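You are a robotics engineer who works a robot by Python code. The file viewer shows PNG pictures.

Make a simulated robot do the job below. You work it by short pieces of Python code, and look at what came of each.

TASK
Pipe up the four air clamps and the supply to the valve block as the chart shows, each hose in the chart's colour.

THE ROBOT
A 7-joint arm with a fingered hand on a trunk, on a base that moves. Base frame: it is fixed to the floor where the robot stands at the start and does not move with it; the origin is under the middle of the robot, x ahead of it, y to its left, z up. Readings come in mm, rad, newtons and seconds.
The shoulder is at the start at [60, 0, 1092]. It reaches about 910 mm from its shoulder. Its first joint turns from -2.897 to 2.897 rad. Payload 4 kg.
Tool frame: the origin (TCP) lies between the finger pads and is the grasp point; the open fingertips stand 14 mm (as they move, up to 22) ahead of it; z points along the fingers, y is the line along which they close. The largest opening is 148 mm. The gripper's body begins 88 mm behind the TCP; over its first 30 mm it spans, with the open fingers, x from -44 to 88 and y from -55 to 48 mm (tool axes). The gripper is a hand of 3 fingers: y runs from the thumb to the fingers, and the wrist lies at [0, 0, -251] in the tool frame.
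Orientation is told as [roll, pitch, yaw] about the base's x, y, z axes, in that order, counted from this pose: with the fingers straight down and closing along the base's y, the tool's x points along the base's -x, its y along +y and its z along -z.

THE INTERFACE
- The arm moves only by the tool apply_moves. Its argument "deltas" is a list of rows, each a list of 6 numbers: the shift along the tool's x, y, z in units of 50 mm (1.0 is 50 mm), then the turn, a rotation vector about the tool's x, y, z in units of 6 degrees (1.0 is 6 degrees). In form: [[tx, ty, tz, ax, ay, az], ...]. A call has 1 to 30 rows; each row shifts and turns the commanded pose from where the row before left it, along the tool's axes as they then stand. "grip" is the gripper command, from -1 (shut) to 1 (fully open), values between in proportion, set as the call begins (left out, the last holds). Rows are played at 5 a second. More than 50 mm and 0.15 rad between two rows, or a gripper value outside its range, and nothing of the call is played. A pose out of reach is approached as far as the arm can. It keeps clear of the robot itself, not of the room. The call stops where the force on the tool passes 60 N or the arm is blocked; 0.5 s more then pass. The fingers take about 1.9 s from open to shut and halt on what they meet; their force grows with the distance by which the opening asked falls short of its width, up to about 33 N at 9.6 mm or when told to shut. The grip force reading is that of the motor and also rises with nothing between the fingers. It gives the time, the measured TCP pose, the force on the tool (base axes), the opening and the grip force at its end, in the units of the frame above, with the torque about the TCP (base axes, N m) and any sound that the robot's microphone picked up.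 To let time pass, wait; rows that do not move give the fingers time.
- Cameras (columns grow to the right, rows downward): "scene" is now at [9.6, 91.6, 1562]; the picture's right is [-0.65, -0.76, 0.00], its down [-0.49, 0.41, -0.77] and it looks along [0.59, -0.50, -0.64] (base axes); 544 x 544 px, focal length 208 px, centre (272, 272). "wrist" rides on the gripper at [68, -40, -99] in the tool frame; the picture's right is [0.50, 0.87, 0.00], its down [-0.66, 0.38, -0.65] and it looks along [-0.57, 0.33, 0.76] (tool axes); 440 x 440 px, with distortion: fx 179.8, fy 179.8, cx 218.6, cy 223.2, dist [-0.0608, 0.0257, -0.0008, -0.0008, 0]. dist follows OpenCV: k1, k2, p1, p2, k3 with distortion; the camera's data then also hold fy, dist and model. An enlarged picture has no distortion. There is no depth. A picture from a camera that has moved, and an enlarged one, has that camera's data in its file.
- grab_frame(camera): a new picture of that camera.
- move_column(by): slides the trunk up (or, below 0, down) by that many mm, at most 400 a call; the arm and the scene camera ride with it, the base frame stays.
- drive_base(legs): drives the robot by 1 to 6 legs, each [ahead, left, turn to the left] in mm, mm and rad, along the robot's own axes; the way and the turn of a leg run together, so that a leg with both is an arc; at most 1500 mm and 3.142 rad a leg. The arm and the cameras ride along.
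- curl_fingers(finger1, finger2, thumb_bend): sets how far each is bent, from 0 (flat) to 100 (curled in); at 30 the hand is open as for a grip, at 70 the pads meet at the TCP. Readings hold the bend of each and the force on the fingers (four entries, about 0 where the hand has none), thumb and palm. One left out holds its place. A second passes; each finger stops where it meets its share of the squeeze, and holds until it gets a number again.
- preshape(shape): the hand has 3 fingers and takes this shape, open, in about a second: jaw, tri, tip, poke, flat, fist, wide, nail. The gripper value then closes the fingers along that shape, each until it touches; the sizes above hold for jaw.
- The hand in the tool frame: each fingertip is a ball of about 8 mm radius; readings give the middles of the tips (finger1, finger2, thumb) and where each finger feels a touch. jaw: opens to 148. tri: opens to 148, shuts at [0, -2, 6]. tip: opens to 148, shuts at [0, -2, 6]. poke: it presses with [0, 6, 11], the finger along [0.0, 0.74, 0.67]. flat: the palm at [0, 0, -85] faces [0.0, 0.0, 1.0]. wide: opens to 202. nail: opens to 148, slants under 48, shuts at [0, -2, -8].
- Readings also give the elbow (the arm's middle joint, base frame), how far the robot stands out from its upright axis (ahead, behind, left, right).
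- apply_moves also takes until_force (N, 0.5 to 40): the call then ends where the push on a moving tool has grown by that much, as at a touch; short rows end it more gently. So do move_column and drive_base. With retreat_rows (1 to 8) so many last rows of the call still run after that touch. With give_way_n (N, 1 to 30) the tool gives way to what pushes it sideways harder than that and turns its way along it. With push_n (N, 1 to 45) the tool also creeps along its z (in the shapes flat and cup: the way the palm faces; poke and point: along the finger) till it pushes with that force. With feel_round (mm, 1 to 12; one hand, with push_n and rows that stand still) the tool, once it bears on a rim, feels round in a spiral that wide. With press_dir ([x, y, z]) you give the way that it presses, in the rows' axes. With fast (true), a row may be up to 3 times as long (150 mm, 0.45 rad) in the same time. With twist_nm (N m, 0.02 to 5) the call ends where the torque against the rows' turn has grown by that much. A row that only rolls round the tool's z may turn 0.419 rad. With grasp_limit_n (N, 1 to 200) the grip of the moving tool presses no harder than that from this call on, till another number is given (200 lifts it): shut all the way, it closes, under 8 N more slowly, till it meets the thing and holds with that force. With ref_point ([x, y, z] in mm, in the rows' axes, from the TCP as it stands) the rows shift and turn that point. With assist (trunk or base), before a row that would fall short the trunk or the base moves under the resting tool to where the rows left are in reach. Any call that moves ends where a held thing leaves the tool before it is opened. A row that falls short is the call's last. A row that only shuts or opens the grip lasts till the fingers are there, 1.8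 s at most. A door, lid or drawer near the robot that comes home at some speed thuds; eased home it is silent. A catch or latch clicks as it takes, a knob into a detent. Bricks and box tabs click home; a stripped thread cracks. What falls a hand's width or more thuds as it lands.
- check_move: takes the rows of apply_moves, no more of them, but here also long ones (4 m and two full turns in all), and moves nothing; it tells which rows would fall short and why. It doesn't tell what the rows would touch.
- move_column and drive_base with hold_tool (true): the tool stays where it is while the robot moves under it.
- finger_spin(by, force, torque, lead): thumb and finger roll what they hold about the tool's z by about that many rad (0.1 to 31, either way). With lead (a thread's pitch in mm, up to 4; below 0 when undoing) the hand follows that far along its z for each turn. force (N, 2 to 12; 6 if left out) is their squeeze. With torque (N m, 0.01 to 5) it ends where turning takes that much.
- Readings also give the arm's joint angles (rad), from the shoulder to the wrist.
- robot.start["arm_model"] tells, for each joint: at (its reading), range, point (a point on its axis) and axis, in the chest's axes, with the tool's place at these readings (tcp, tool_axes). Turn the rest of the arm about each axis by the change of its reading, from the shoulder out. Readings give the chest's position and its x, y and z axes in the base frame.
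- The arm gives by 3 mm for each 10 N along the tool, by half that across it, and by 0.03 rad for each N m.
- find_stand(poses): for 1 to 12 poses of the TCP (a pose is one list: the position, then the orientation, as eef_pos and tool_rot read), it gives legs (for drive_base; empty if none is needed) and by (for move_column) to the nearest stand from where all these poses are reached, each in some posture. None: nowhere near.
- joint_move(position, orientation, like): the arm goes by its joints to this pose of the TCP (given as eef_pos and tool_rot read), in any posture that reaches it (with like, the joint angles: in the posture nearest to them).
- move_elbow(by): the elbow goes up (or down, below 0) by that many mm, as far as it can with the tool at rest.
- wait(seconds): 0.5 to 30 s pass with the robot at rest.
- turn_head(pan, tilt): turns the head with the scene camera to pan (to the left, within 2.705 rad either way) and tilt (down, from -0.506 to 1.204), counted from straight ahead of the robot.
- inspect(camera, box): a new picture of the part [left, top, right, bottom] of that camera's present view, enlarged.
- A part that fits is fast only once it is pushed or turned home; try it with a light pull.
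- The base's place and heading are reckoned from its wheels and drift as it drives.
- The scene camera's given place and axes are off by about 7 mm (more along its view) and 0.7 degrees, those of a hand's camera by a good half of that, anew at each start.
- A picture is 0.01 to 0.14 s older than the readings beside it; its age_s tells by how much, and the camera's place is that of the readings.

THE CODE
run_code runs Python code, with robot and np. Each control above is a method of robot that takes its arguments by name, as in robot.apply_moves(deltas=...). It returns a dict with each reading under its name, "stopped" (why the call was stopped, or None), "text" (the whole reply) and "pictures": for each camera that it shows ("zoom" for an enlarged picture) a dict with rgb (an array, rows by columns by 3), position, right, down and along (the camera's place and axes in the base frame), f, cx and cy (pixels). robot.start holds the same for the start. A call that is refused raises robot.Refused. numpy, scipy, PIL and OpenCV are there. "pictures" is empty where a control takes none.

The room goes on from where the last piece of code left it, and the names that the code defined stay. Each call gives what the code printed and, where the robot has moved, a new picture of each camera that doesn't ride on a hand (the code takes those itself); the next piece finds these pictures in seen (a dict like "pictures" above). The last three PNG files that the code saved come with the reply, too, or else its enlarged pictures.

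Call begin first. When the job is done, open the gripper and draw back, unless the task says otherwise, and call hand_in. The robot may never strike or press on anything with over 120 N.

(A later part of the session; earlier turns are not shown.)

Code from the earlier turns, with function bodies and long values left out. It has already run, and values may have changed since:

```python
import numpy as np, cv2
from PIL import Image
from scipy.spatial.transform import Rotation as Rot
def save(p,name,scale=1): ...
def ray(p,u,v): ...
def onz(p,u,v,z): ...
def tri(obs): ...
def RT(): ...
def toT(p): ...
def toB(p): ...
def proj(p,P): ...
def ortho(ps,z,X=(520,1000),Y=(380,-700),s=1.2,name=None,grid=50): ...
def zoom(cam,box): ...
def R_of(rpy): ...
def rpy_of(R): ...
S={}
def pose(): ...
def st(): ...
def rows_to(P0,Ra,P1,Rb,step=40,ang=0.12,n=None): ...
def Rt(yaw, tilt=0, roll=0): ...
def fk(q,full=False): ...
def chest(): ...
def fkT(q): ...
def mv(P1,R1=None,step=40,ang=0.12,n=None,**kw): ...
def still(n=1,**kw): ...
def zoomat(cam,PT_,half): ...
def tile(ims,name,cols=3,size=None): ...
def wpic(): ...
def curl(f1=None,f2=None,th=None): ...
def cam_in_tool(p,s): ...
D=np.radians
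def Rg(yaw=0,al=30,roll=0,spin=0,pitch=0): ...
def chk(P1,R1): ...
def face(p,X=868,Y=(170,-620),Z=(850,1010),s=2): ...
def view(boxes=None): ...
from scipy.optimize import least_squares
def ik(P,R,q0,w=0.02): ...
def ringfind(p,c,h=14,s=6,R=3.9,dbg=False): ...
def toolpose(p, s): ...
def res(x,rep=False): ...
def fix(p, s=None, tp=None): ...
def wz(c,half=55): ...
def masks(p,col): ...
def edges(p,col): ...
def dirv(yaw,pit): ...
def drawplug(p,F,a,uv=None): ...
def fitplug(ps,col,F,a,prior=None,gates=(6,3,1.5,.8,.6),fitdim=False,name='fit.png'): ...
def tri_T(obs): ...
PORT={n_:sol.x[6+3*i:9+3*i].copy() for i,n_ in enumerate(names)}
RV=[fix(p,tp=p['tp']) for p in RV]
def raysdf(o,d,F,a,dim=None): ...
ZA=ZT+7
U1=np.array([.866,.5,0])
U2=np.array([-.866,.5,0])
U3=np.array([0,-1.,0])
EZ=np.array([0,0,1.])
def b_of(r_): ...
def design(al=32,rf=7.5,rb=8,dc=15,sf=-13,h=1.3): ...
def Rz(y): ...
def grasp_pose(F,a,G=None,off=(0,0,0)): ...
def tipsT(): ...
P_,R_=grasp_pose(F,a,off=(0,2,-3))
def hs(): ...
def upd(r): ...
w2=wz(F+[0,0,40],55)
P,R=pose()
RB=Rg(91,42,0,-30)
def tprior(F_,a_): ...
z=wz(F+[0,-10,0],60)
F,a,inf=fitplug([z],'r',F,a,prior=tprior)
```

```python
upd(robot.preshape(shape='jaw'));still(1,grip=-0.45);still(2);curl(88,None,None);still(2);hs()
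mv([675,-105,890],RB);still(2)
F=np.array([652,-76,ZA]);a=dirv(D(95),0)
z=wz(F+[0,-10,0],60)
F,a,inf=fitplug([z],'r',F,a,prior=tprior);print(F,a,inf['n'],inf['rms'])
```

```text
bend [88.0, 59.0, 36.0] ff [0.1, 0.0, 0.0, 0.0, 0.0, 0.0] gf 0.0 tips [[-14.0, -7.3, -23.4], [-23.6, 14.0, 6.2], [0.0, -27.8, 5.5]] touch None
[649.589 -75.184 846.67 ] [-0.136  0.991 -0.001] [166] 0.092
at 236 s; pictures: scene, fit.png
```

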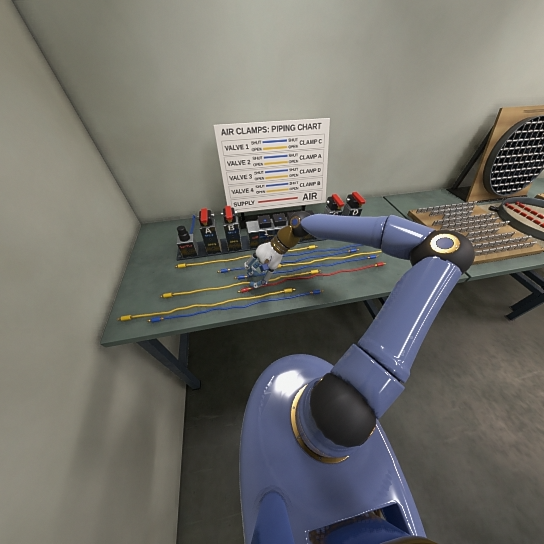

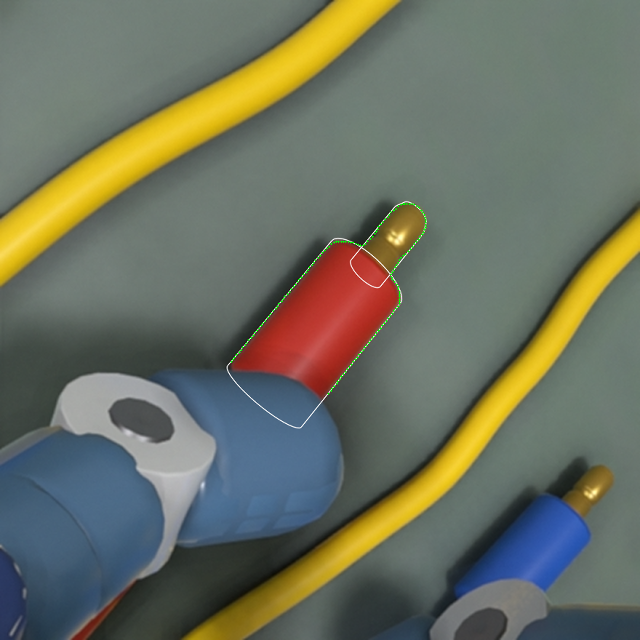

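```python
def Mof(a): return Rz(np.arctan2(a[1],a[0]))@Rot.from_euler('y',-np.arcsin(a[2])).as_matrix()
def poseB(F,a,al=42,s=-16,h=2.7,r_=18):
    R=Mof(a)@Rg(0,al,0,-30);c=F+Mof(a)@np.array([s,0,h]);return c-R@(-r_/2*U1+6*EZ),R
mv([660,-100,900],RB)
upd(robot.preshape(shape='jaw'));still(1,grip=-0.6);still(2);curl(88,None,None);still(2);hs()
P_,R_=poseB(F,a)
mv(P_+[0,0,25],R_);mv(P_+[0,0,10],R_);still(2);print(pose()[0]-P_)
r=mv(P_+[0,0,-5],R_,step=2.5,until_force=4);still(2);st();hs();print(pose()[0]-P_,tipsT())
z0=wz(F+[0,-10,0],60)
curl(None,72,72);hs();still(2);hs();st();print(tipsT())
z1=wz(F+[0,-10,0],60);tile([z0,z1],'t.png',2,640)
```

```text
bend [88.0, 62.0, 36.0] ff [0.0, 0.1, 0.1, 0.0, 0.1, 0.1] gf 0.0 tips [[-14.3, -8.2, -23.2], [-20.0, 10.7, 5.7], [0.3, -22.7, 5.6]] touch None
[ 0.63  -0.449 11.341]
STOP stopped in row 6: the force on the tool changed by as much as was asked; the commanded pose now lies on the row's line, as far along as the tool got
t 246.5 P [651.2 -87.6 860.9] z [-0.091  0.662 -0.744] x [-0.581  0.571  0.579] F [ 1.  -1.5  0. ] w 19.6 gf 0.0 stop None
bend [88.0, 62.0, 36.0] ff [0.1, 0.1, 0.0, 0.0, 0.0, 0.0] gf 0.0 tips [[-14.3, -8.2, -23.2], [-19.2, 11.6, 6.0], [-0.4, -22.2, 6.1]] touch None
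[-0.23   0.817  1.041] [[ 654.962 -115.069  867.141]
 [ 671.164  -88.926  849.176]
 [ 632.897  -94.523  848.736]]
bend [88.0, 70.0, 68.0] ff [0.0, 9.0, 0.0, 0.0, 10.1, 0.0] gf 9.5 tips [[-14.3, -8.2, -23.2], [-5.0, 9.4, 5.7], [-0.1, -10.9, 3.4]] touch [None, [-4.2, 4.8, 7.7], [-4.1, -8.5, 8.6]]
bend [88.0, 70.0, 68.0] ff [0.0, 8.9, 0.0, 0.0, 9.9, 0.0] gf 9.1 tips [[-14.3, -8.2, -23.2], [-5.0, 9.4, 5.7], [-0.1, -10.9, 3.4]] touch [None, [-6.4, 4.2, 8.0], [-4.4, -7.7, 9.8]]
t 248.3 P [651.2 -87.2 860.6] z [-0.092  0.662 -0.744] x [-0.581  0.571  0.58 ] F [-0.1  0.1  0. ] w 14.2 gf 9.1 stop None
[[ 655.054 -114.713  866.833]
 [ 661.215  -81.722  856.582]
 [ 642.165  -90.307  854.394]]
at 248 s; pictures: scene, t.png
```

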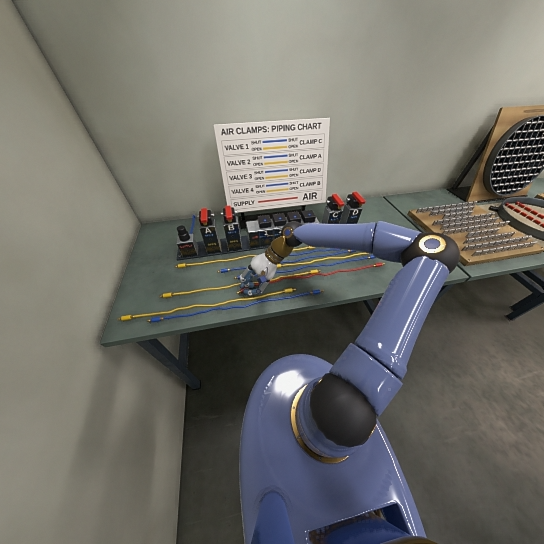

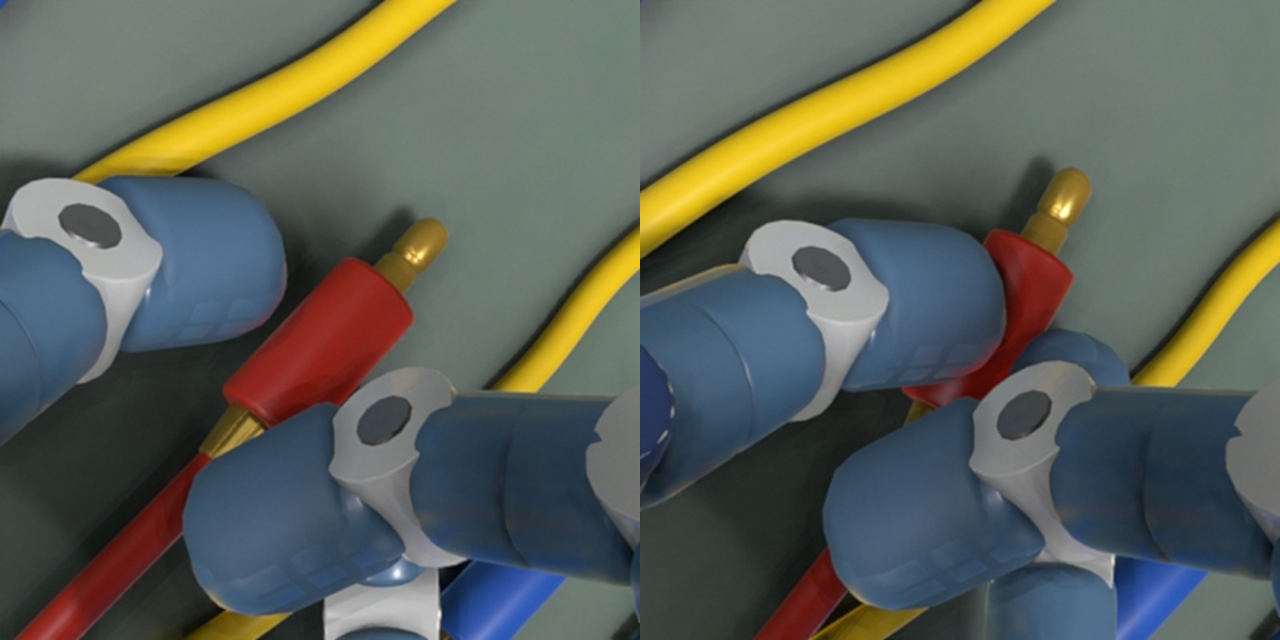

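```python
def intool(F,a,tp): P,R=tp;return R.T@(F-P),R.T@a
F0,a0,inf=fitplug([z0],'r',F,a,prior=tprior);print(F0,a0,inf['n'],inf['rms'])
F1,a1,inf=fitplug([z1],'r',F+[-2,4,3],dirv(D(105),0),gates=(4,3,1.5,.8,.6));print(F1,a1,inf['n'],inf['rms'])
Ft,at=intool(F1,a1,z1['tp']);print(Ft,at)
def tipinfo(Ft,at):
    for t in np.array(S['fingertips']):
        d=t-Ft;s=d@at;print('  tip s',round(s,1),'dist',round(np.linalg.norm(d-s*at),1),(pose()[1]@(d-s*at)).round(1))
tipinfo(Ft,at)
ims=inf['ims']
P,R=pose();mv(P+[0,0,35],R_,step=8);still(2);hs();st()
P,R=pose();z2=wz(P+R@Ft,60)
F2,a2,inf=fitplug([z2],'r',P+R@Ft,R@at);print(F2,a2,inf['n'],inf['rms']);Ft,at=intool(F2,a2,z2['tp']);print(Ft,at);tipinfo(Ft,at)
tile(ims+inf['ims'],'t.png',2,640)
save(zoomat('scene',P,25),'z.png',2)
```

```text
[650.875 -74.879 846.694] [-0.134  0.991 -0.   ] [191] 0.091
[647.843 -70.749 847.592] [-0.364  0.931 -0.031] [121] 0.094
[ 3.537  0.588 21.274] [0.725 0.146 0.673]
  tip s -44.2 dist 20.6 [-8.8 -2.8 18.4]
  tip s -15.4 dist 12.5 [7.9 3.4 9.1]
  tip s -16.4 dist 14.0 [-11.5  -4.3   6.8]
bend [88.0, 70.0, 68.0] ff [0.1, 8.8, 0.0, 0.1, 9.8, 0.0] gf 9.6 tips [[-14.3, -8.2, -23.2], [-5.0, 9.4, 5.7], [-0.1, -10.9, 3.4]] touch [None, [-5.7, 3.8, 7.5], [-3.7, -8.0, 9.6]]
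t 250.1 P [651.2 -86.9 894.7] z [-0.086  0.661 -0.745] x [-0.586  0.572  0.575] F [-0.2 -1.1  0.3] w 14.2 gf 9.6 stop None
[653.783 -63.359 868.472] [-0.462  0.862  0.207] [104] 0.137
[-2.895  5.045 35.254] [0.883 0.115 0.456]
  tip s -38.2 dist 47.5 [-16.7 -18.6  40.4]
  tip s -14.8 dist 26.0 [ 0.4 -5.8 25.4]
  tip s -13.9 dist 32.9 [-18.2 -15.2  22.8]
at 250 s; pictures: scene, fit.png, t.png, z.png
```

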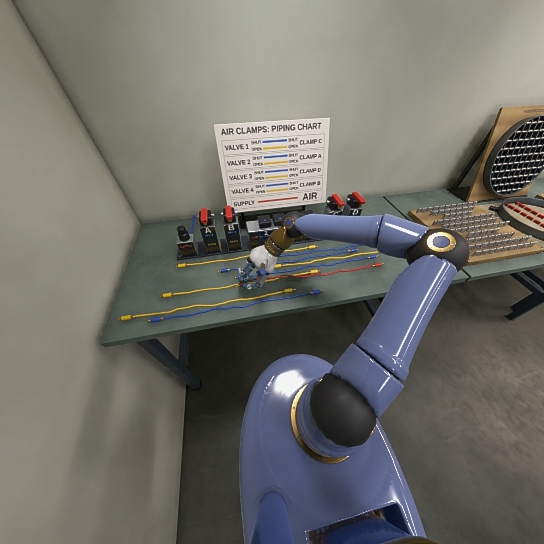

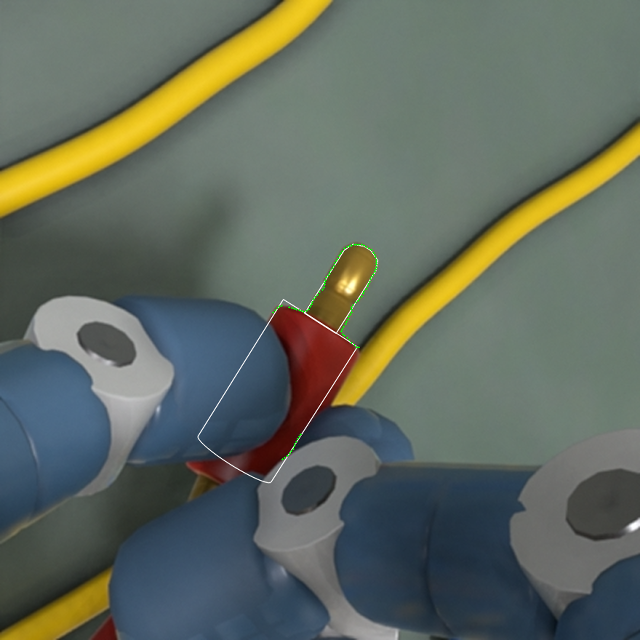

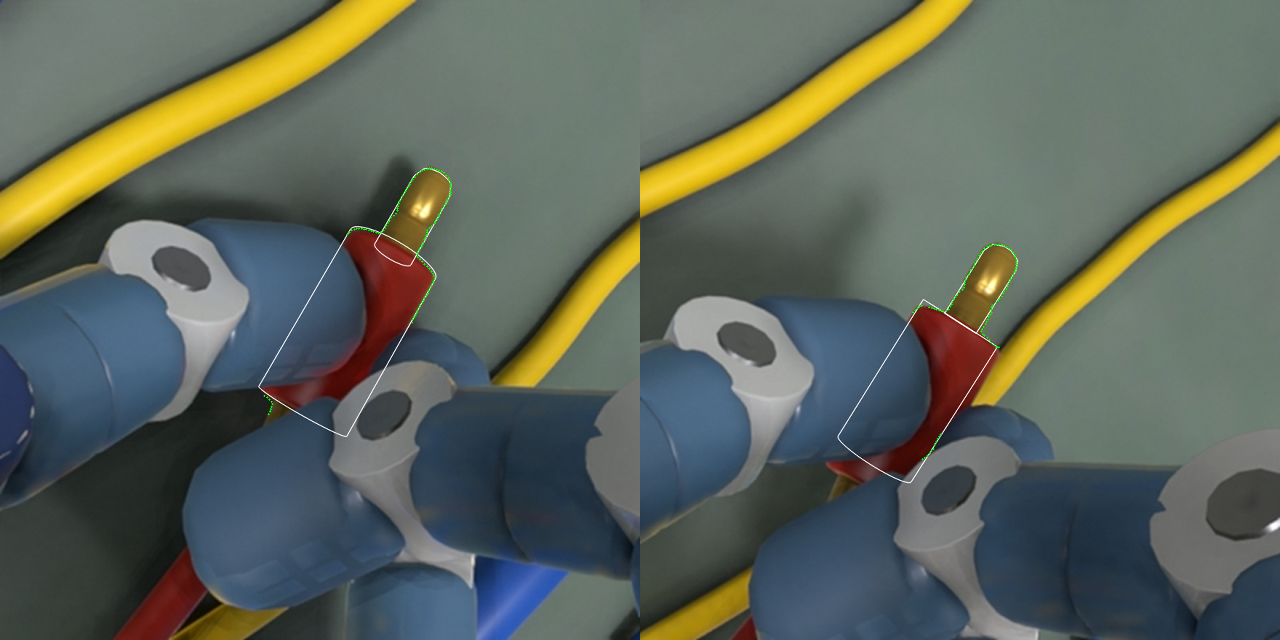

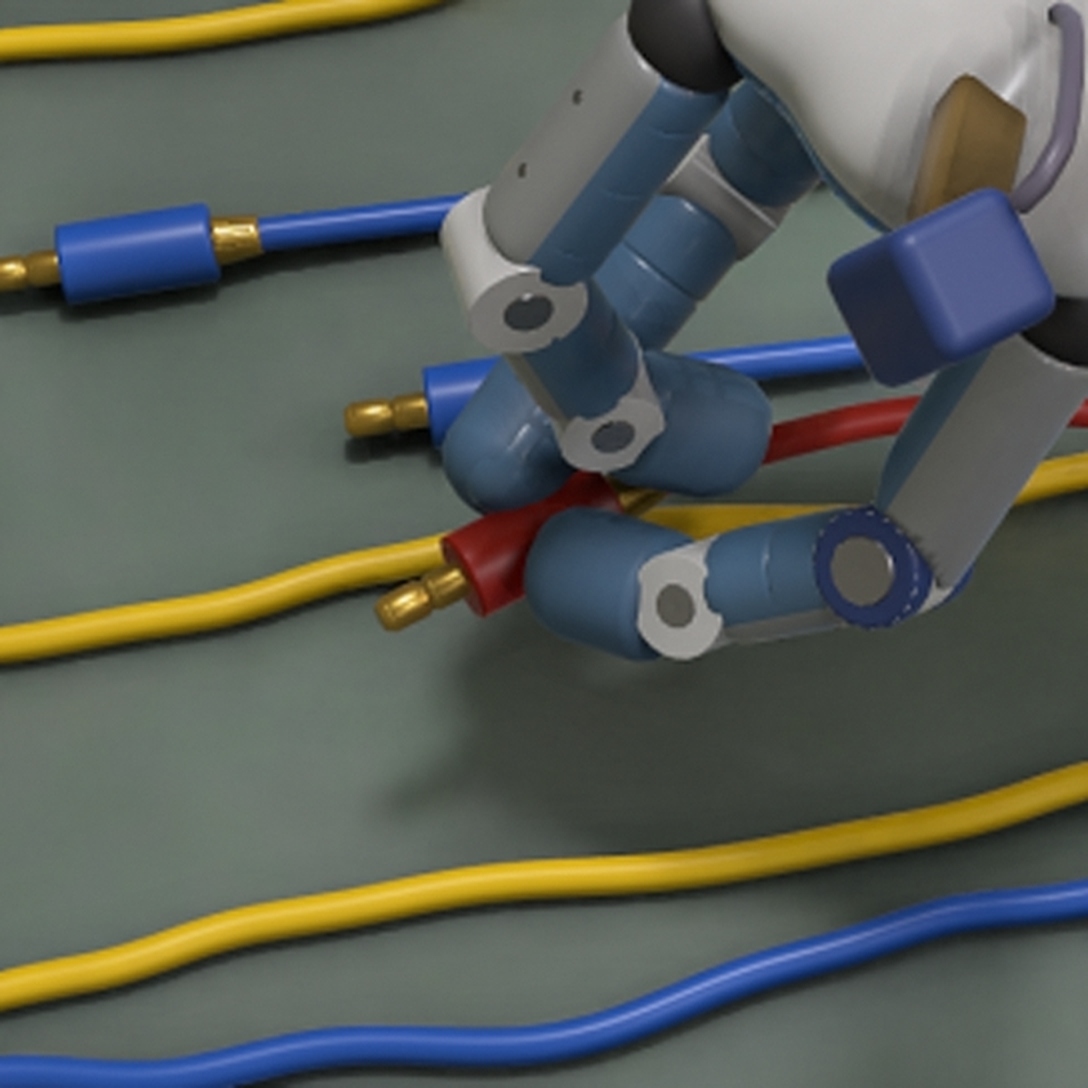

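```python
def scene_obs():
    out=[]
    for c in ([858,60,900],[858,-110,900],[858,-260,885],[858,-380,885],[858,-525,900]):
        z=zoomat('scene',c,25)
        for nm,p_ in PORT.items():
            u=proj(z,toB(p_))
            if u.min()>30 and u.max()<510:
                f=ringfind2(z,p_)
                if f and f[1]>0.6: out.append((nm,f[0],f[1],z))
    return out
def ringfind2(p,c,h=19,s=5,R=3.9):
    g=np.arange(-h*s,h*s+1)/s
    ZZ,YY=np.meshgrid(c[2]-g,c[1]-g,indexing='ij')
    uv=proj(p,toB(np.stack([np.full_like(YY,c[0]),YY,ZZ],-1))).astype(np.float32)
    im=cv2.remap(np.asarray(p['rgb']).astype(np.uint8),uv[...,0],uv[...,1],cv2.INTER_CUBIC,borderMode=cv2.BORDER_REPLICATE)
    k=np.arange(-6*s,6*s+1)/s;rr=np.hypot(*np.meshgrid(k,k))
    m=cv2.matchTemplate(im.astype(np.float32).min(2),np.exp(-(rr-R)**2/(2*.6**2)).astype(np.float32),cv2.TM_CCOEFF_NORMED)
    i,j=np.unravel_index(m.argmax(),m.shape)
    if i in(0,m.shape[0]-1) or j in(0,m.shape[1]-1):return None
    di=.5*(m[i-1,j]-m[i+1,j])/(m[i-1,j]-2*m[i,j]+m[i+1,j]);dj=.5*(m[i,j-1]-m[i,j+1])/(m[i,j-1]-2*m[i,j]+m[i,j+1])
    return np.array([c[0],c[1]-((j+dj)/s+6-h),c[2]-((i+di)/s+6-h)]),float(m[i,j])
so=scene_obs()
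for nm,X,sc,z in so:print(nm,(X-PORT[nm]).round(1),round(sc,2),toT(z['position']))
```

```text
at 250 s; pictures: 498_zoom.png, 500_zoom.png, 502_zoom.png
```

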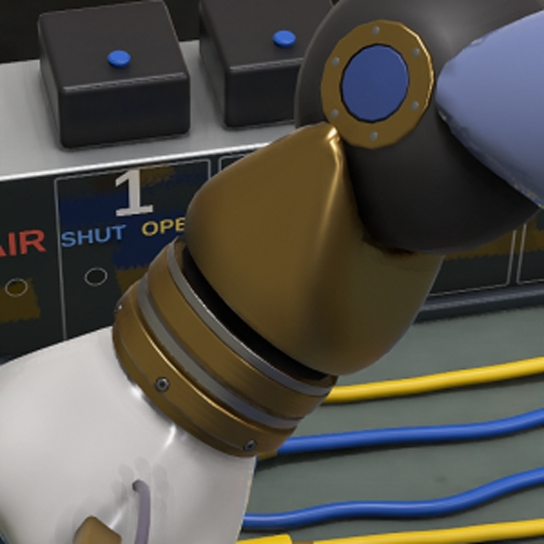

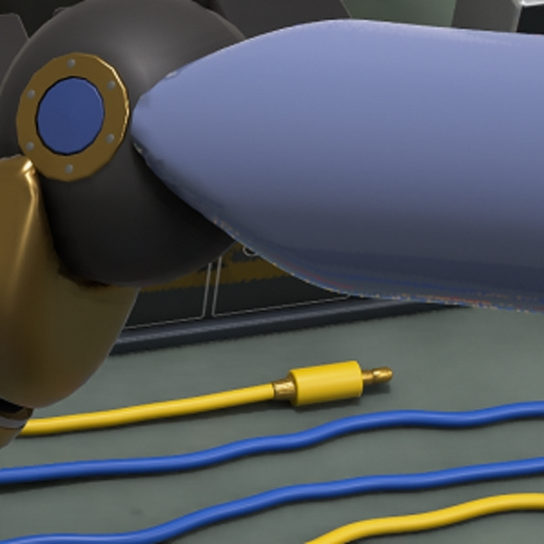

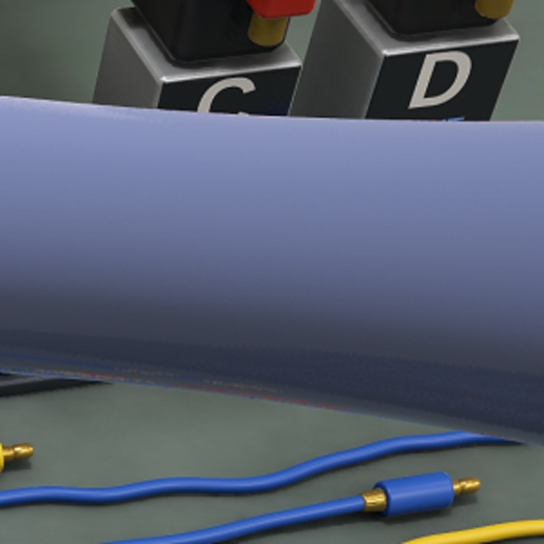

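```python
z=zoomat('scene',[858,-60,900],35)
f=face(z,858.4,(60,-220),(850,980),4)
for nm,p_ in PORT.items():cv2.drawMarker(f,(int((60-p_[1])*4),int((980-p_[2])*4)),(0,255,0),cv2.MARKER_CROSS,10)
Image.fromarray(f).save('f.png')
print({k:v for k,v in z.items() if k!='rgb'})
for nm in('AO','AS','BO','BS','AIR'):print(nm,proj(z,toB(PORT[nm])),ringfind2(z,PORT[nm]))
```

```text
{'position': array([ 157.9, -170.8, 1448. ]), 'right': array([-0.564, -0.826,  0.   ]), 'down': array([-0.621,  0.424, -0.659]), 'along': array([ 0.544, -0.371, -0.752]), 'f': 1612.3, 'cx': 598.4, 'cy': 489.6, 'age_s': 0.035}
AO [144.626 324.823] (array([858.418,  18.573, 878.946]), 0.32891908288002014)
AS [125.481 257.944] (array([858.523,   6.738, 912.744]), 0.3930242955684662)
BO [310.118 302.742] (array([859.006, -61.281, 881.982]), 0.3502896726131439)
BS [298.034 235.747] (array([859.039, -78.247, 912.686]), 0.41800084710121155)
AIR [470.915 274.446] (array([ 858.405, -154.72 ,  877.151]), 0.3166079819202423)
at 250 s; pictures: f.png
```

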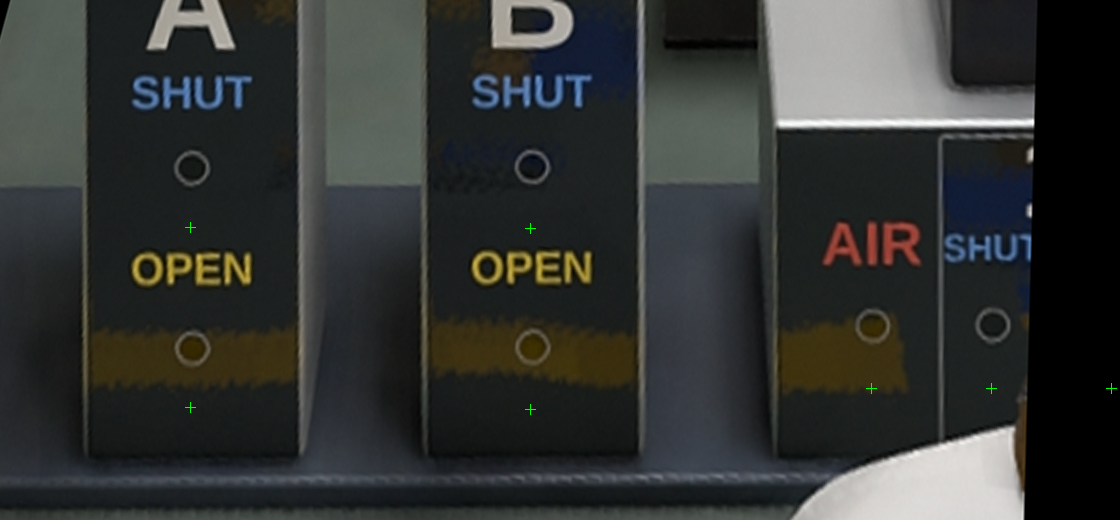

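```python
SC0=dict(P=toT(z['position']),R=RT().T@np.stack([z['right'],z['down'],z['along']],1))
SC=dict(SC0)
def sfix(p):
    q=dict(p);q['position']=toB(SC['P']);M=RT()@SC['R'];q['right'],q['down'],q['along']=M[:,0],M[:,1],M[:,2];return q
SC['R']=SC0['R']@Rot.from_euler('x',-0.0128).as_matrix()
print(proj(sfix(z),toB(PORT['BO'])),proj(z,toB(PORT['BO']+[0,0,15])))
def sz(c,half=22):
    p=dict(f=208,cx=272,cy=272);u,v=proj(sfix(p),toB(c));u=min(max(u,half),544-half);v=min(max(v,half),544-half)
    return sfix(zoom('scene',[u-half,v-half,u+half,v+half]))
RING=[]
def scene_obs():
    for c in ([858,60,900],[858,-110,900],[858,-260,885],[858,-380,885],[858,-525,900]):
        z=sz(c,30)
        for nm,p_ in PORT.items():
            u=proj(z,toB(p_))
            if u.min()>30 and u.max()<510:
                f=ringfind2(z,p_,h=12)
                if f and f[1]>0.7:
                    d=SC['R'].T@(f[0]-SC['P']);RING.append((nm,d/np.linalg.norm(d)));print(nm,(f[0]-p_).round(1),round(f[1],2))
scene_obs()
Ft,at=intool(F1,a1,z1['tp'])
HV=[]
def both():
    still(2);P,R=pose();w=wz(P+R@Ft,55);s=sz(P+R@Ft,20);s['tp']=w['tp'];return w,s
HV.append(both())
for P_,R_ in [([660,-40,960],Rg(90,42,0,-30)),([700,40,900],Rg(90,30,-20,-30)),([730,90,930],Rg(65,42,-10,-30))]:
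    mv(P_,R_,step=20);HV.append(both());hs()
scene_obs()
tile([h[0] for h in HV]+[h[1] for h in HV],'t.png',4,400)
```

```text
[309.666 281.795] [306.212 281.068]
SUP [0.  3.4 0.7] 0.89
AO [0.  2.1 0.8] 0.87
AS [0.  2.1 1.8] 0.9
BO [0.  1.2 0.9] 0.88
BS [0.  1.2 1.8] 0.89
AIR [0.  0.4 1.3] 0.86
1S [0.  0.  1.4] 0.92
AIR [0.  0.4 1.3] 0.86
1S [ 0.  -0.   1.4] 0.92
bend [88.0, 70.0, 68.0] ff [0.0, 8.7, 0.0, 0.0, 9.4, 0.1] gf 9.3 tips [[-14.3, -8.2, -23.2], [-5.0, 9.4, 5.7], [-0.1, -10.9, 3.4]] touch [None, [-4.9, 4.5, 8.0], [-3.8, -8.0, 9.5]]
bend [88.0, 69.0, 68.0] ff [0.0, 8.6, 0.0, 0.1, 8.6, 0.0] gf 8.4 tips [[-14.3, -8.2, -23.2], [-4.9, 10.0, 6.5], [-0.4, -10.1, 2.7]] touch [None, [-6.1, 4.4, 11.1], [-5.0, -8.2, 11.3]]
bend [88.0, 69.0, 68.0] ff [0.0, 8.6, 0.0, 0.0, 8.6, 0.0] gf 9.0 tips [[-14.3, -8.2, -23.2], [-4.9, 10.0, 6.5], [-0.4, -10.1, 2.7]] touch [None, [-6.1, 5.2, 11.2], [-4.9, -8.1, 11.3]]
BO [0.  1.1 0.2] 0.88
AIR [0.  0.3 0.7] 0.88
1S [ 0.  -0.1  0.8] 0.88
AIR [0.  0.3 0.7] 0.87
1S [ 0.  -0.1  0.8] 0.89
1O [ 0.  -0.4  0.8] 0.9
2S [ 0.  -0.8  1. ] 0.93
2O [ 0.  -1.1  1.1] 0.91
3S [ 0.  -1.4  1.2] 0.91
3O [ 0.  -1.7  1.2] 0.88
4S [ 0.  -2.   1.4] 0.94
2O [ 0.  -1.1  1.1] 0.93
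3S [ 0.  -1.4  1.2] 0.92
3O [ 0.  -1.7  1.3] 0.88
4S [ 0.  -2.   1.4] 0.91
4O [ 0.  -2.3  1.5] 0.93
at 257 s; pictures: scene, t.png
```

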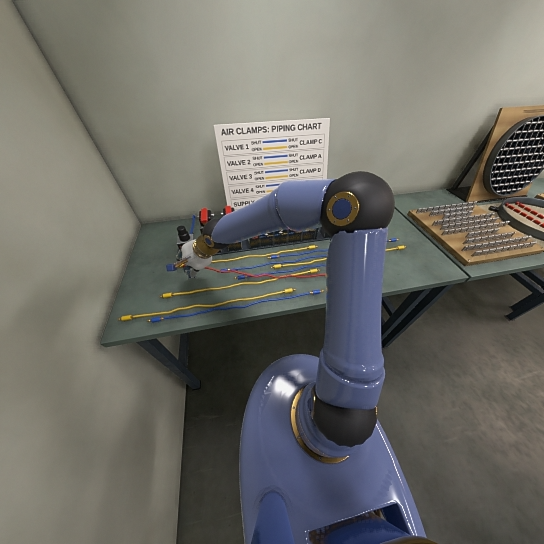

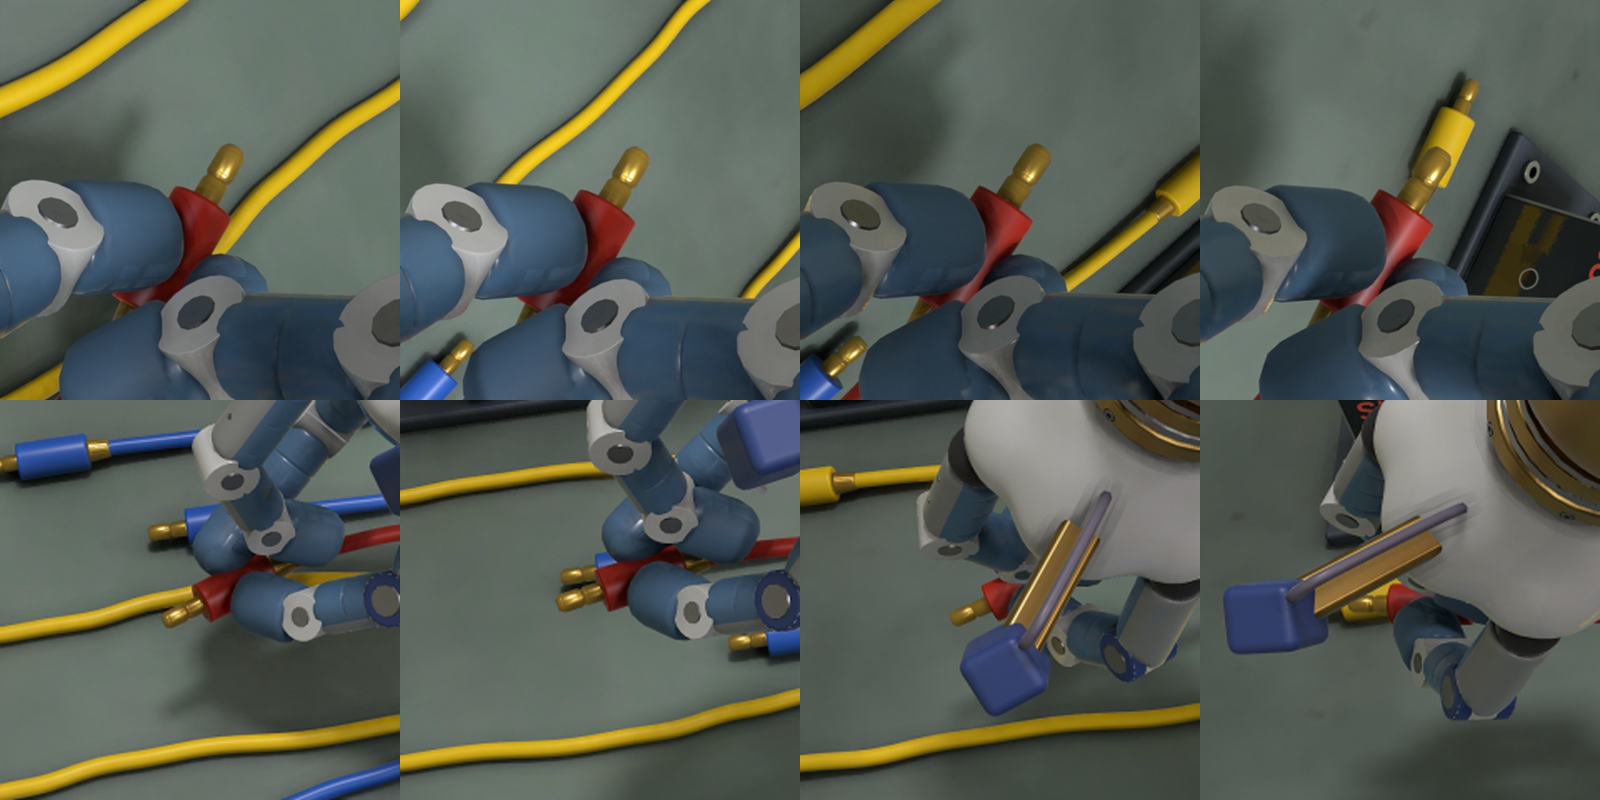

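```python
def scfit(extra=[]):
    obs=[(PORT[nm],d,1) for nm,d in RING]+extra
    def f(x):
        R=SC0['R']@Rot.from_rotvec(x[3:]/1000).as_matrix();o=[]
        for X,d,w_ in obs:
            v=R.T@(X-SC0['P']-x[:3]);o.append((v/np.linalg.norm(v)-d)/.0004*w_)
        return np.r_[np.ravel(o),x[:3]/8,x[3:]/12]
    s=least_squares(f,np.zeros(6));print(s.x,np.sqrt(np.diag(np.linalg.inv(s.jac.T@s.jac))),s.fun[:-6].std())
    SC['P']=SC0['P']+s.x[:3];SC['R']=SC0['R']@Rot.from_rotvec(s.x[3:]/1000).as_matrix()
scfit()
# loose blue plug #5 seen by both cameras
Fb,ab,inf=fitplug([RV[1]],'b',np.array([711,-68,ZA]),dirv(D(90),0),prior=tprior);print(Fb,ab,inf['n'],inf['rms']);i1=inf['ims']
s5=sz(Fb,22)
Fs,as_,inf=fitplug([s5],'b',Fb,ab,prior=tprior);print(Fs,as_,inf['n'],inf['rms']);i1+=inf['ims']
tile(i1,'t.png',2,600)
```

```text
[  2.483  -0.392 -12.82   -4.398  -0.756   2.022] [3.337 2.389 3.811 5.803 2.922 1.082] 0.3180888320769672
[712.652 -67.599 846.658] [0.005 1.    0.001] [178] 0.173
[712.567 -67.956 846.694] [0.011 1.    0.001] [155] 0.147
at 257 s; pictures: fit.png, t.png
```

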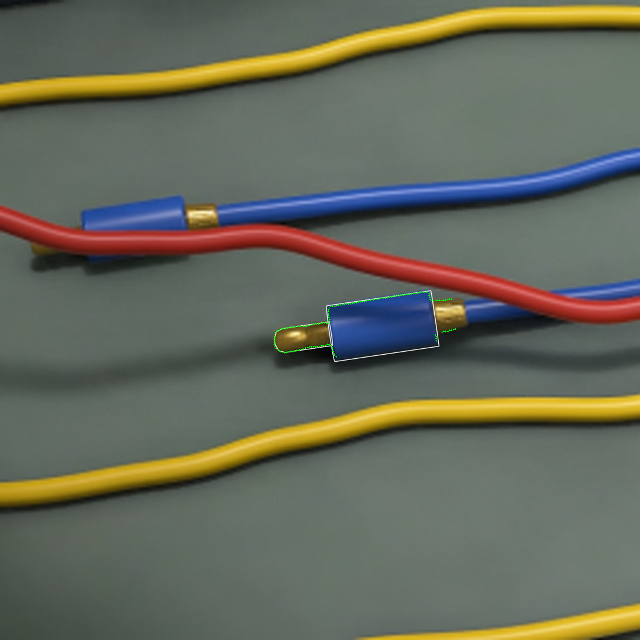

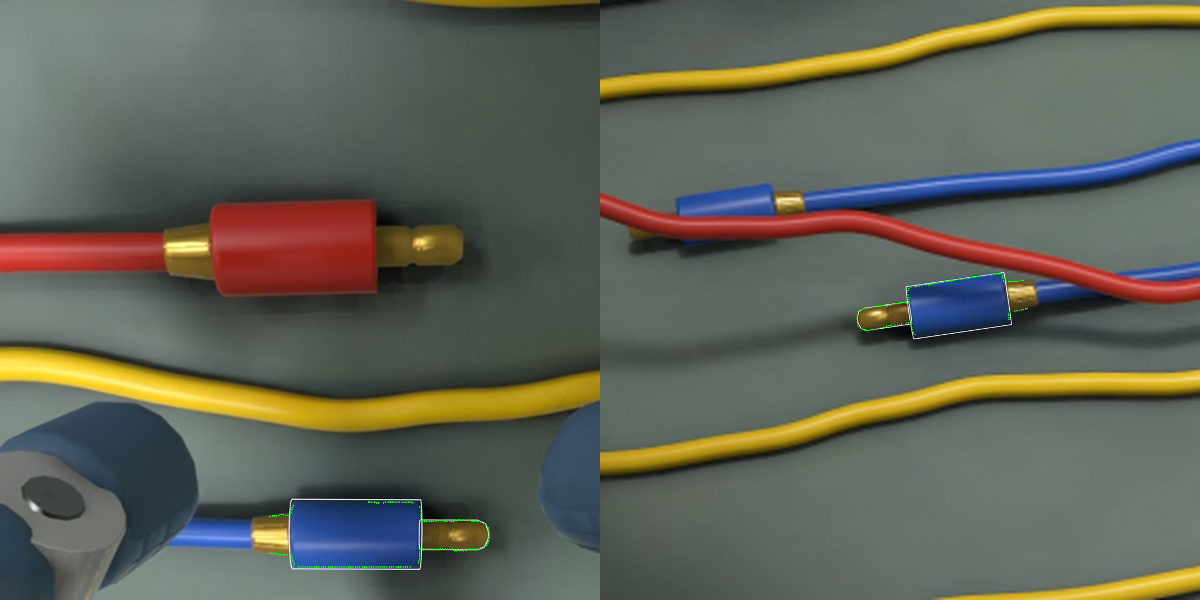

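```python
def totool(p):
    P,R=p['tp'];q=dict(p);q['position']=toB(R.T@(toT(p['position'])-P))
    for k in('right','down','along'):q[k]=toB(R.T@toT(p[k]))
    return q
ims=[]
for i in (0,1,2):
    w_,s_=HV[i];s2=sfix(s_)
    Fh,ah,inf=fitplug([totool(w_),totool(s2)],'r',Ft,at,gates=(3,1.5,.8,.6),name=None);print(Fh,ah,inf['n'],inf['rms']);tipinfo(Fh,ah);ims+=inf['ims']
Fh,ah,inf=fitplug([totool(p) for p in (HV[0][0],sfix(HV[0][1]),HV[2][0],sfix(HV[2][1]))],'r',Ft,at,gates=(3,1.5,.8,.6),name=None);print(Fh,ah,inf['n'],inf['rms']);tipinfo(Fh,ah)
print('axis in grip frame',Rg(0,42,0,-30)@ah)
tile(ims,'t.png',2,520)
```

```text
[ 5.293  0.478 18.016] [0.759 0.163 0.631] [82, 95] 0.146
  tip s -42.3 dist 19.2 [-10.7   2.5  15.8]
  tip s -13.4 dist 12.1 [ 9.1 -1.6  7.8]
  tip s -15.7 dist 11.5 [-10.8   2.2   3.1]
[ 6.661 -0.082 16.08 ] [0.812 0.139 0.567] [77, 127] 0.159
  tip s -40.4 dist 20.4 [-11.9   0.9  16.5]
  tip s -13.4 dist 12.1 [ 9.9 -1.6  6.9]
  tip s -14.7 dist 10.6 [-10.3   1.3   2.2]
[-0.634  4.299 30.508] [0.932 0.148 0.332] [137, 122] 0.159
  tip s -32.4 dist 46.7 [-28.3  -9.7  35.8]
  tip s -11.1 dist 22.4 [-3.3 -6.  21.4]
  tip s -11.1 dist 29.3 [-23.6  -4.4  16.7]
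[ 5.307  0.476 18.267] [0.812 0.162 0.561] [63, 96, 140, 51] 0.158
  tip s -40.6 dist 23.1 [-12.8   0.9  19.1]
  tip s -13.3 dist 12.5 [ 8.4 -1.8  9. ]
  tip s -15.1 dist 12.6 [-11.7   1.6   4.5]
axis in grip frame [0.958 0.265 0.108]
at 257 s; pictures: t.png
```

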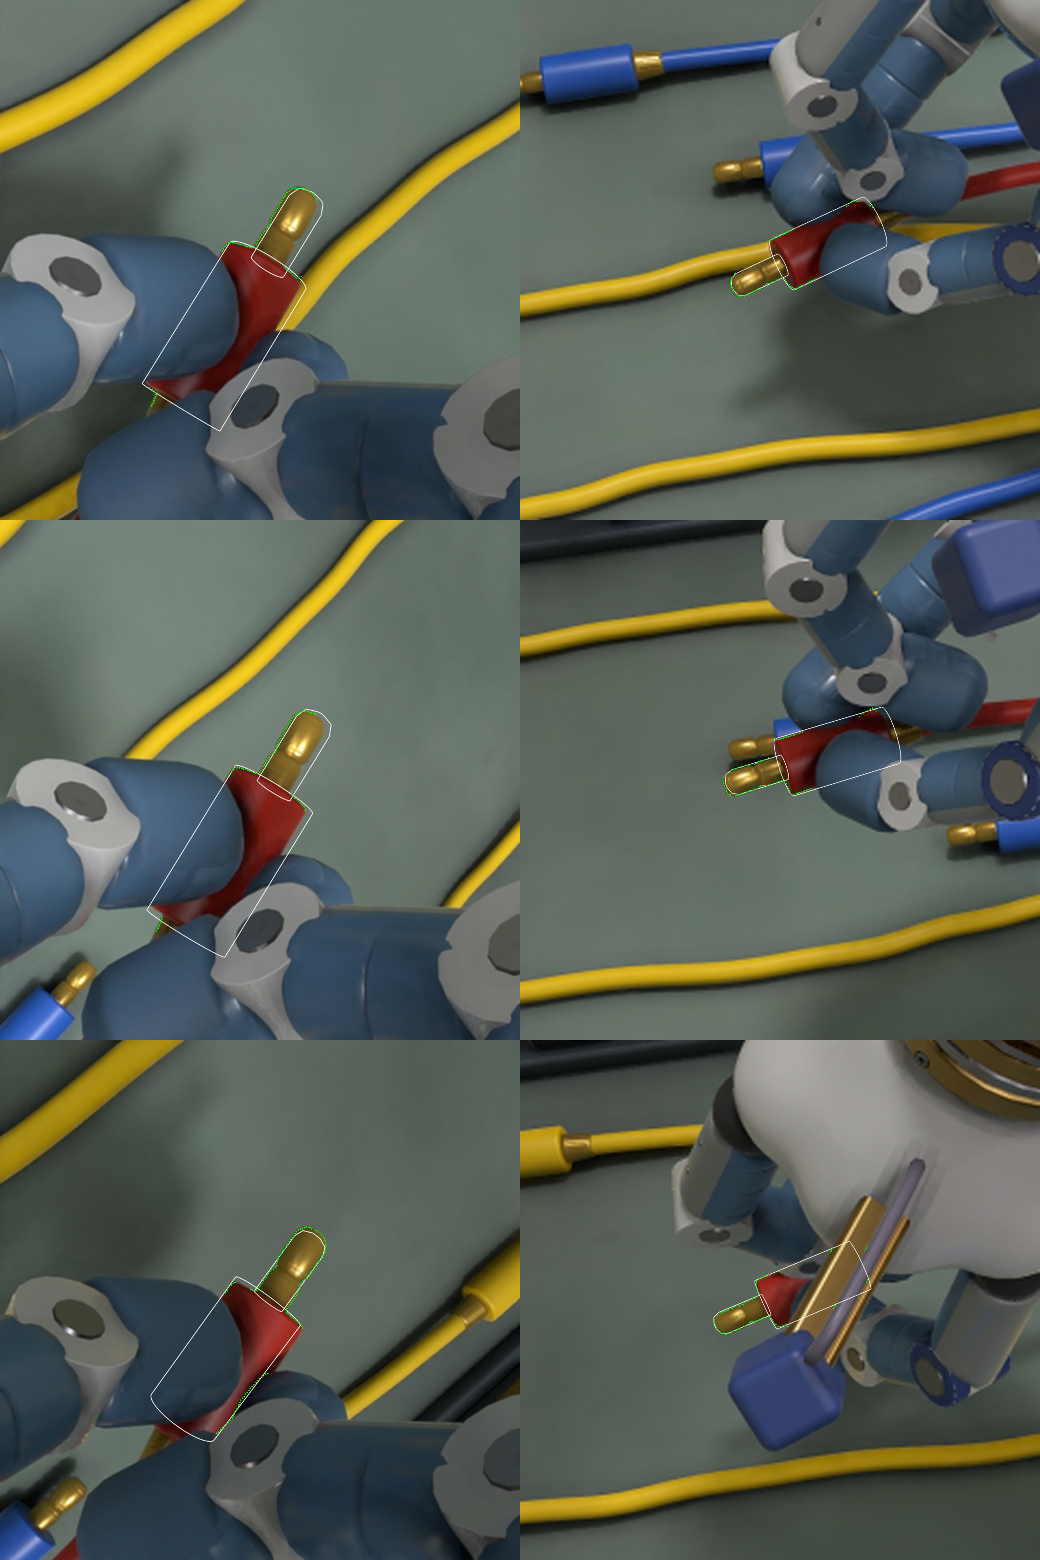

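```python
Ft,at=Fh,ah
mv([720,70,910],Rg(75,42,38,-30),step=20);w_,s_=both();hs()
Fh,ah,inf=fitplug([totool(w_),totool(s_)],'r',Ft,at,gates=(3,1.5,.8,.6));print(Fh,ah,inf['n'],inf['rms']);tipinfo(Fh,ah)
print('axis in grip frame',Rg(0,42,0,-30)@ah)
```

```text
STOP stopped in row 3: the held thing left the tool; the commanded pose is now the measured one
bend [88.0, 71.0, 69.0] ff [0.0, 0.0, 0.0, 0.0, 0.1, 0.0] gf 0.1 tips [[-14.3, -8.2, -23.2], [-4.4, 4.7, 5.7], [0.0, -4.1, -1.0]] touch None
[ 15.47 -10.86  -5.06] [ 0.919 -0.1    0.381] [0, 38] 0.073
  tip s -34.5 dist 5.4 [-2.6 -1.4  4.6]
  tip s -15.7 dist 22.5 [ 18.9   5.7 -10.8]
  tip s -13.4 dist 11.1 [ 8.3  2.9 -6.8]
axis in grip frame [0.809 0.546 0.216]
at 258 s; pictures: scene, fit.png
```

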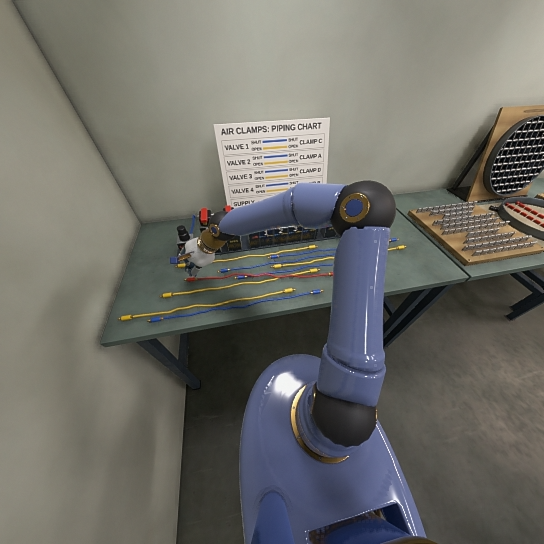

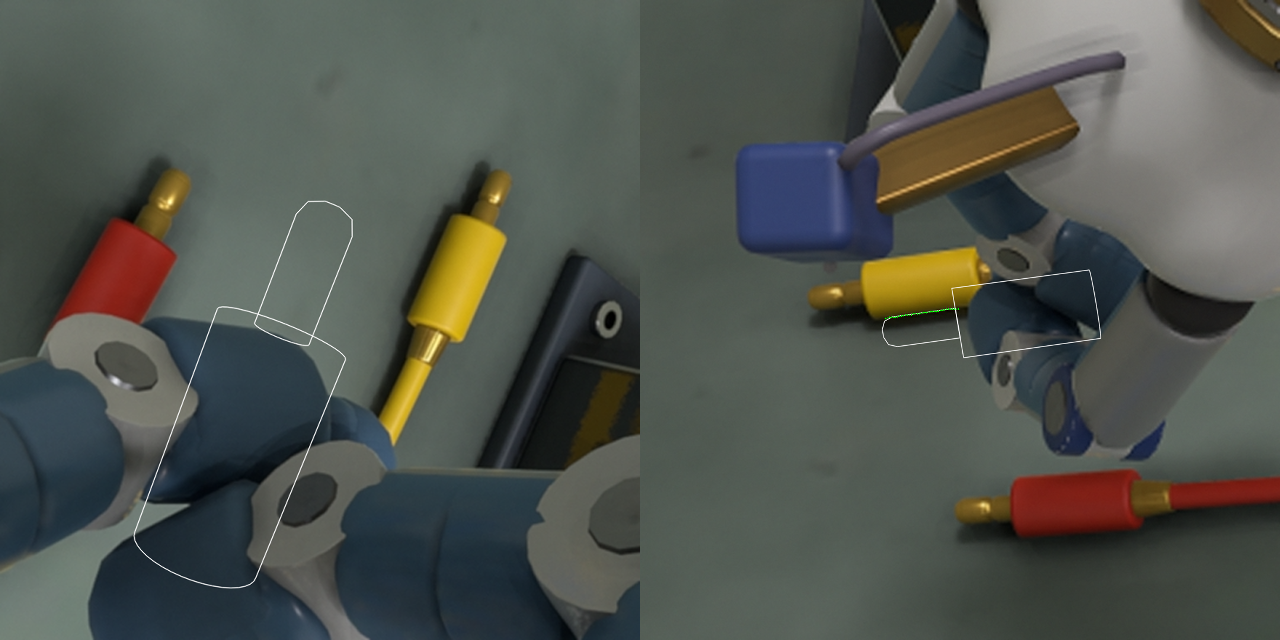

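```python
def designK(al=39,rt=7.5,d2=26.):
    r2=(-rt+np.sqrt(4*d2*d2-3*rt*rt))/2
    t3=U3*rt+6*EZ;t2=U2*r2+6*EZ;v=t2-t3
    sp=np.degrees(np.arctan2(v[1],v[0]))-150
    return dict(R=Rg(0,al,0,sp),c=(t2+t3)/2,t3=t3,r2=r2,sp=sp,al=al)
K=designK();print(K,K['R']@(U2*K['r2']-U3*7.5))
def poseK(F,a,s=-15,h=1.5,lat=17):
    M=Mof(a);R=M@K['R'];return F+M@np.array([s,lat,h])-R@K['t3'],R
def tipr(): t=np.array(S['fingertips']);return np.c_[np.hypot(t[:,0],t[:,1]),t[:,2]].round(1).tolist()
def handK(open_=56):
    upd(robot.preshape(shape='jaw'));still(1,grip=-0.4);still(1)
    curl(88,open_,None);curl(None,None,70.3);still(2);hs()
mv([720,70,930],Rz(D(90))@K['R'])
handK(58)
s_=sz([725,100,ZA],25);save(s_,'z.png',2)
w_=wz([725,100,ZA],70);save(w_,'w.png',2)
```

```text
{'R': array([[ 0.544,  0.555,  0.629],
       [ 0.714, -0.701,  0.   ],
       [ 0.441,  0.449, -0.777]]), 'c': array([-9.277,  1.606,  6.   ]), 't3': array([ 0. , -7.5,  6. ]), 'r2': np.float64(21.42563306056076), 'sp': np.float64(-14.46740653277493), 'al': 39} [ -0. -26.  -0.]
bend [88.0, 57.0, 74.0] ff [0.0, 0.0, 0.0, 0.0, 0.1, 0.0] gf 0.0 tips [[-14.4, -8.5, -22.4], [-27.8, 16.5, 6.7], [0.4, -2.3, 0.4]] touch None
at 266 s; pictures: scene, z.png, w.png
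```

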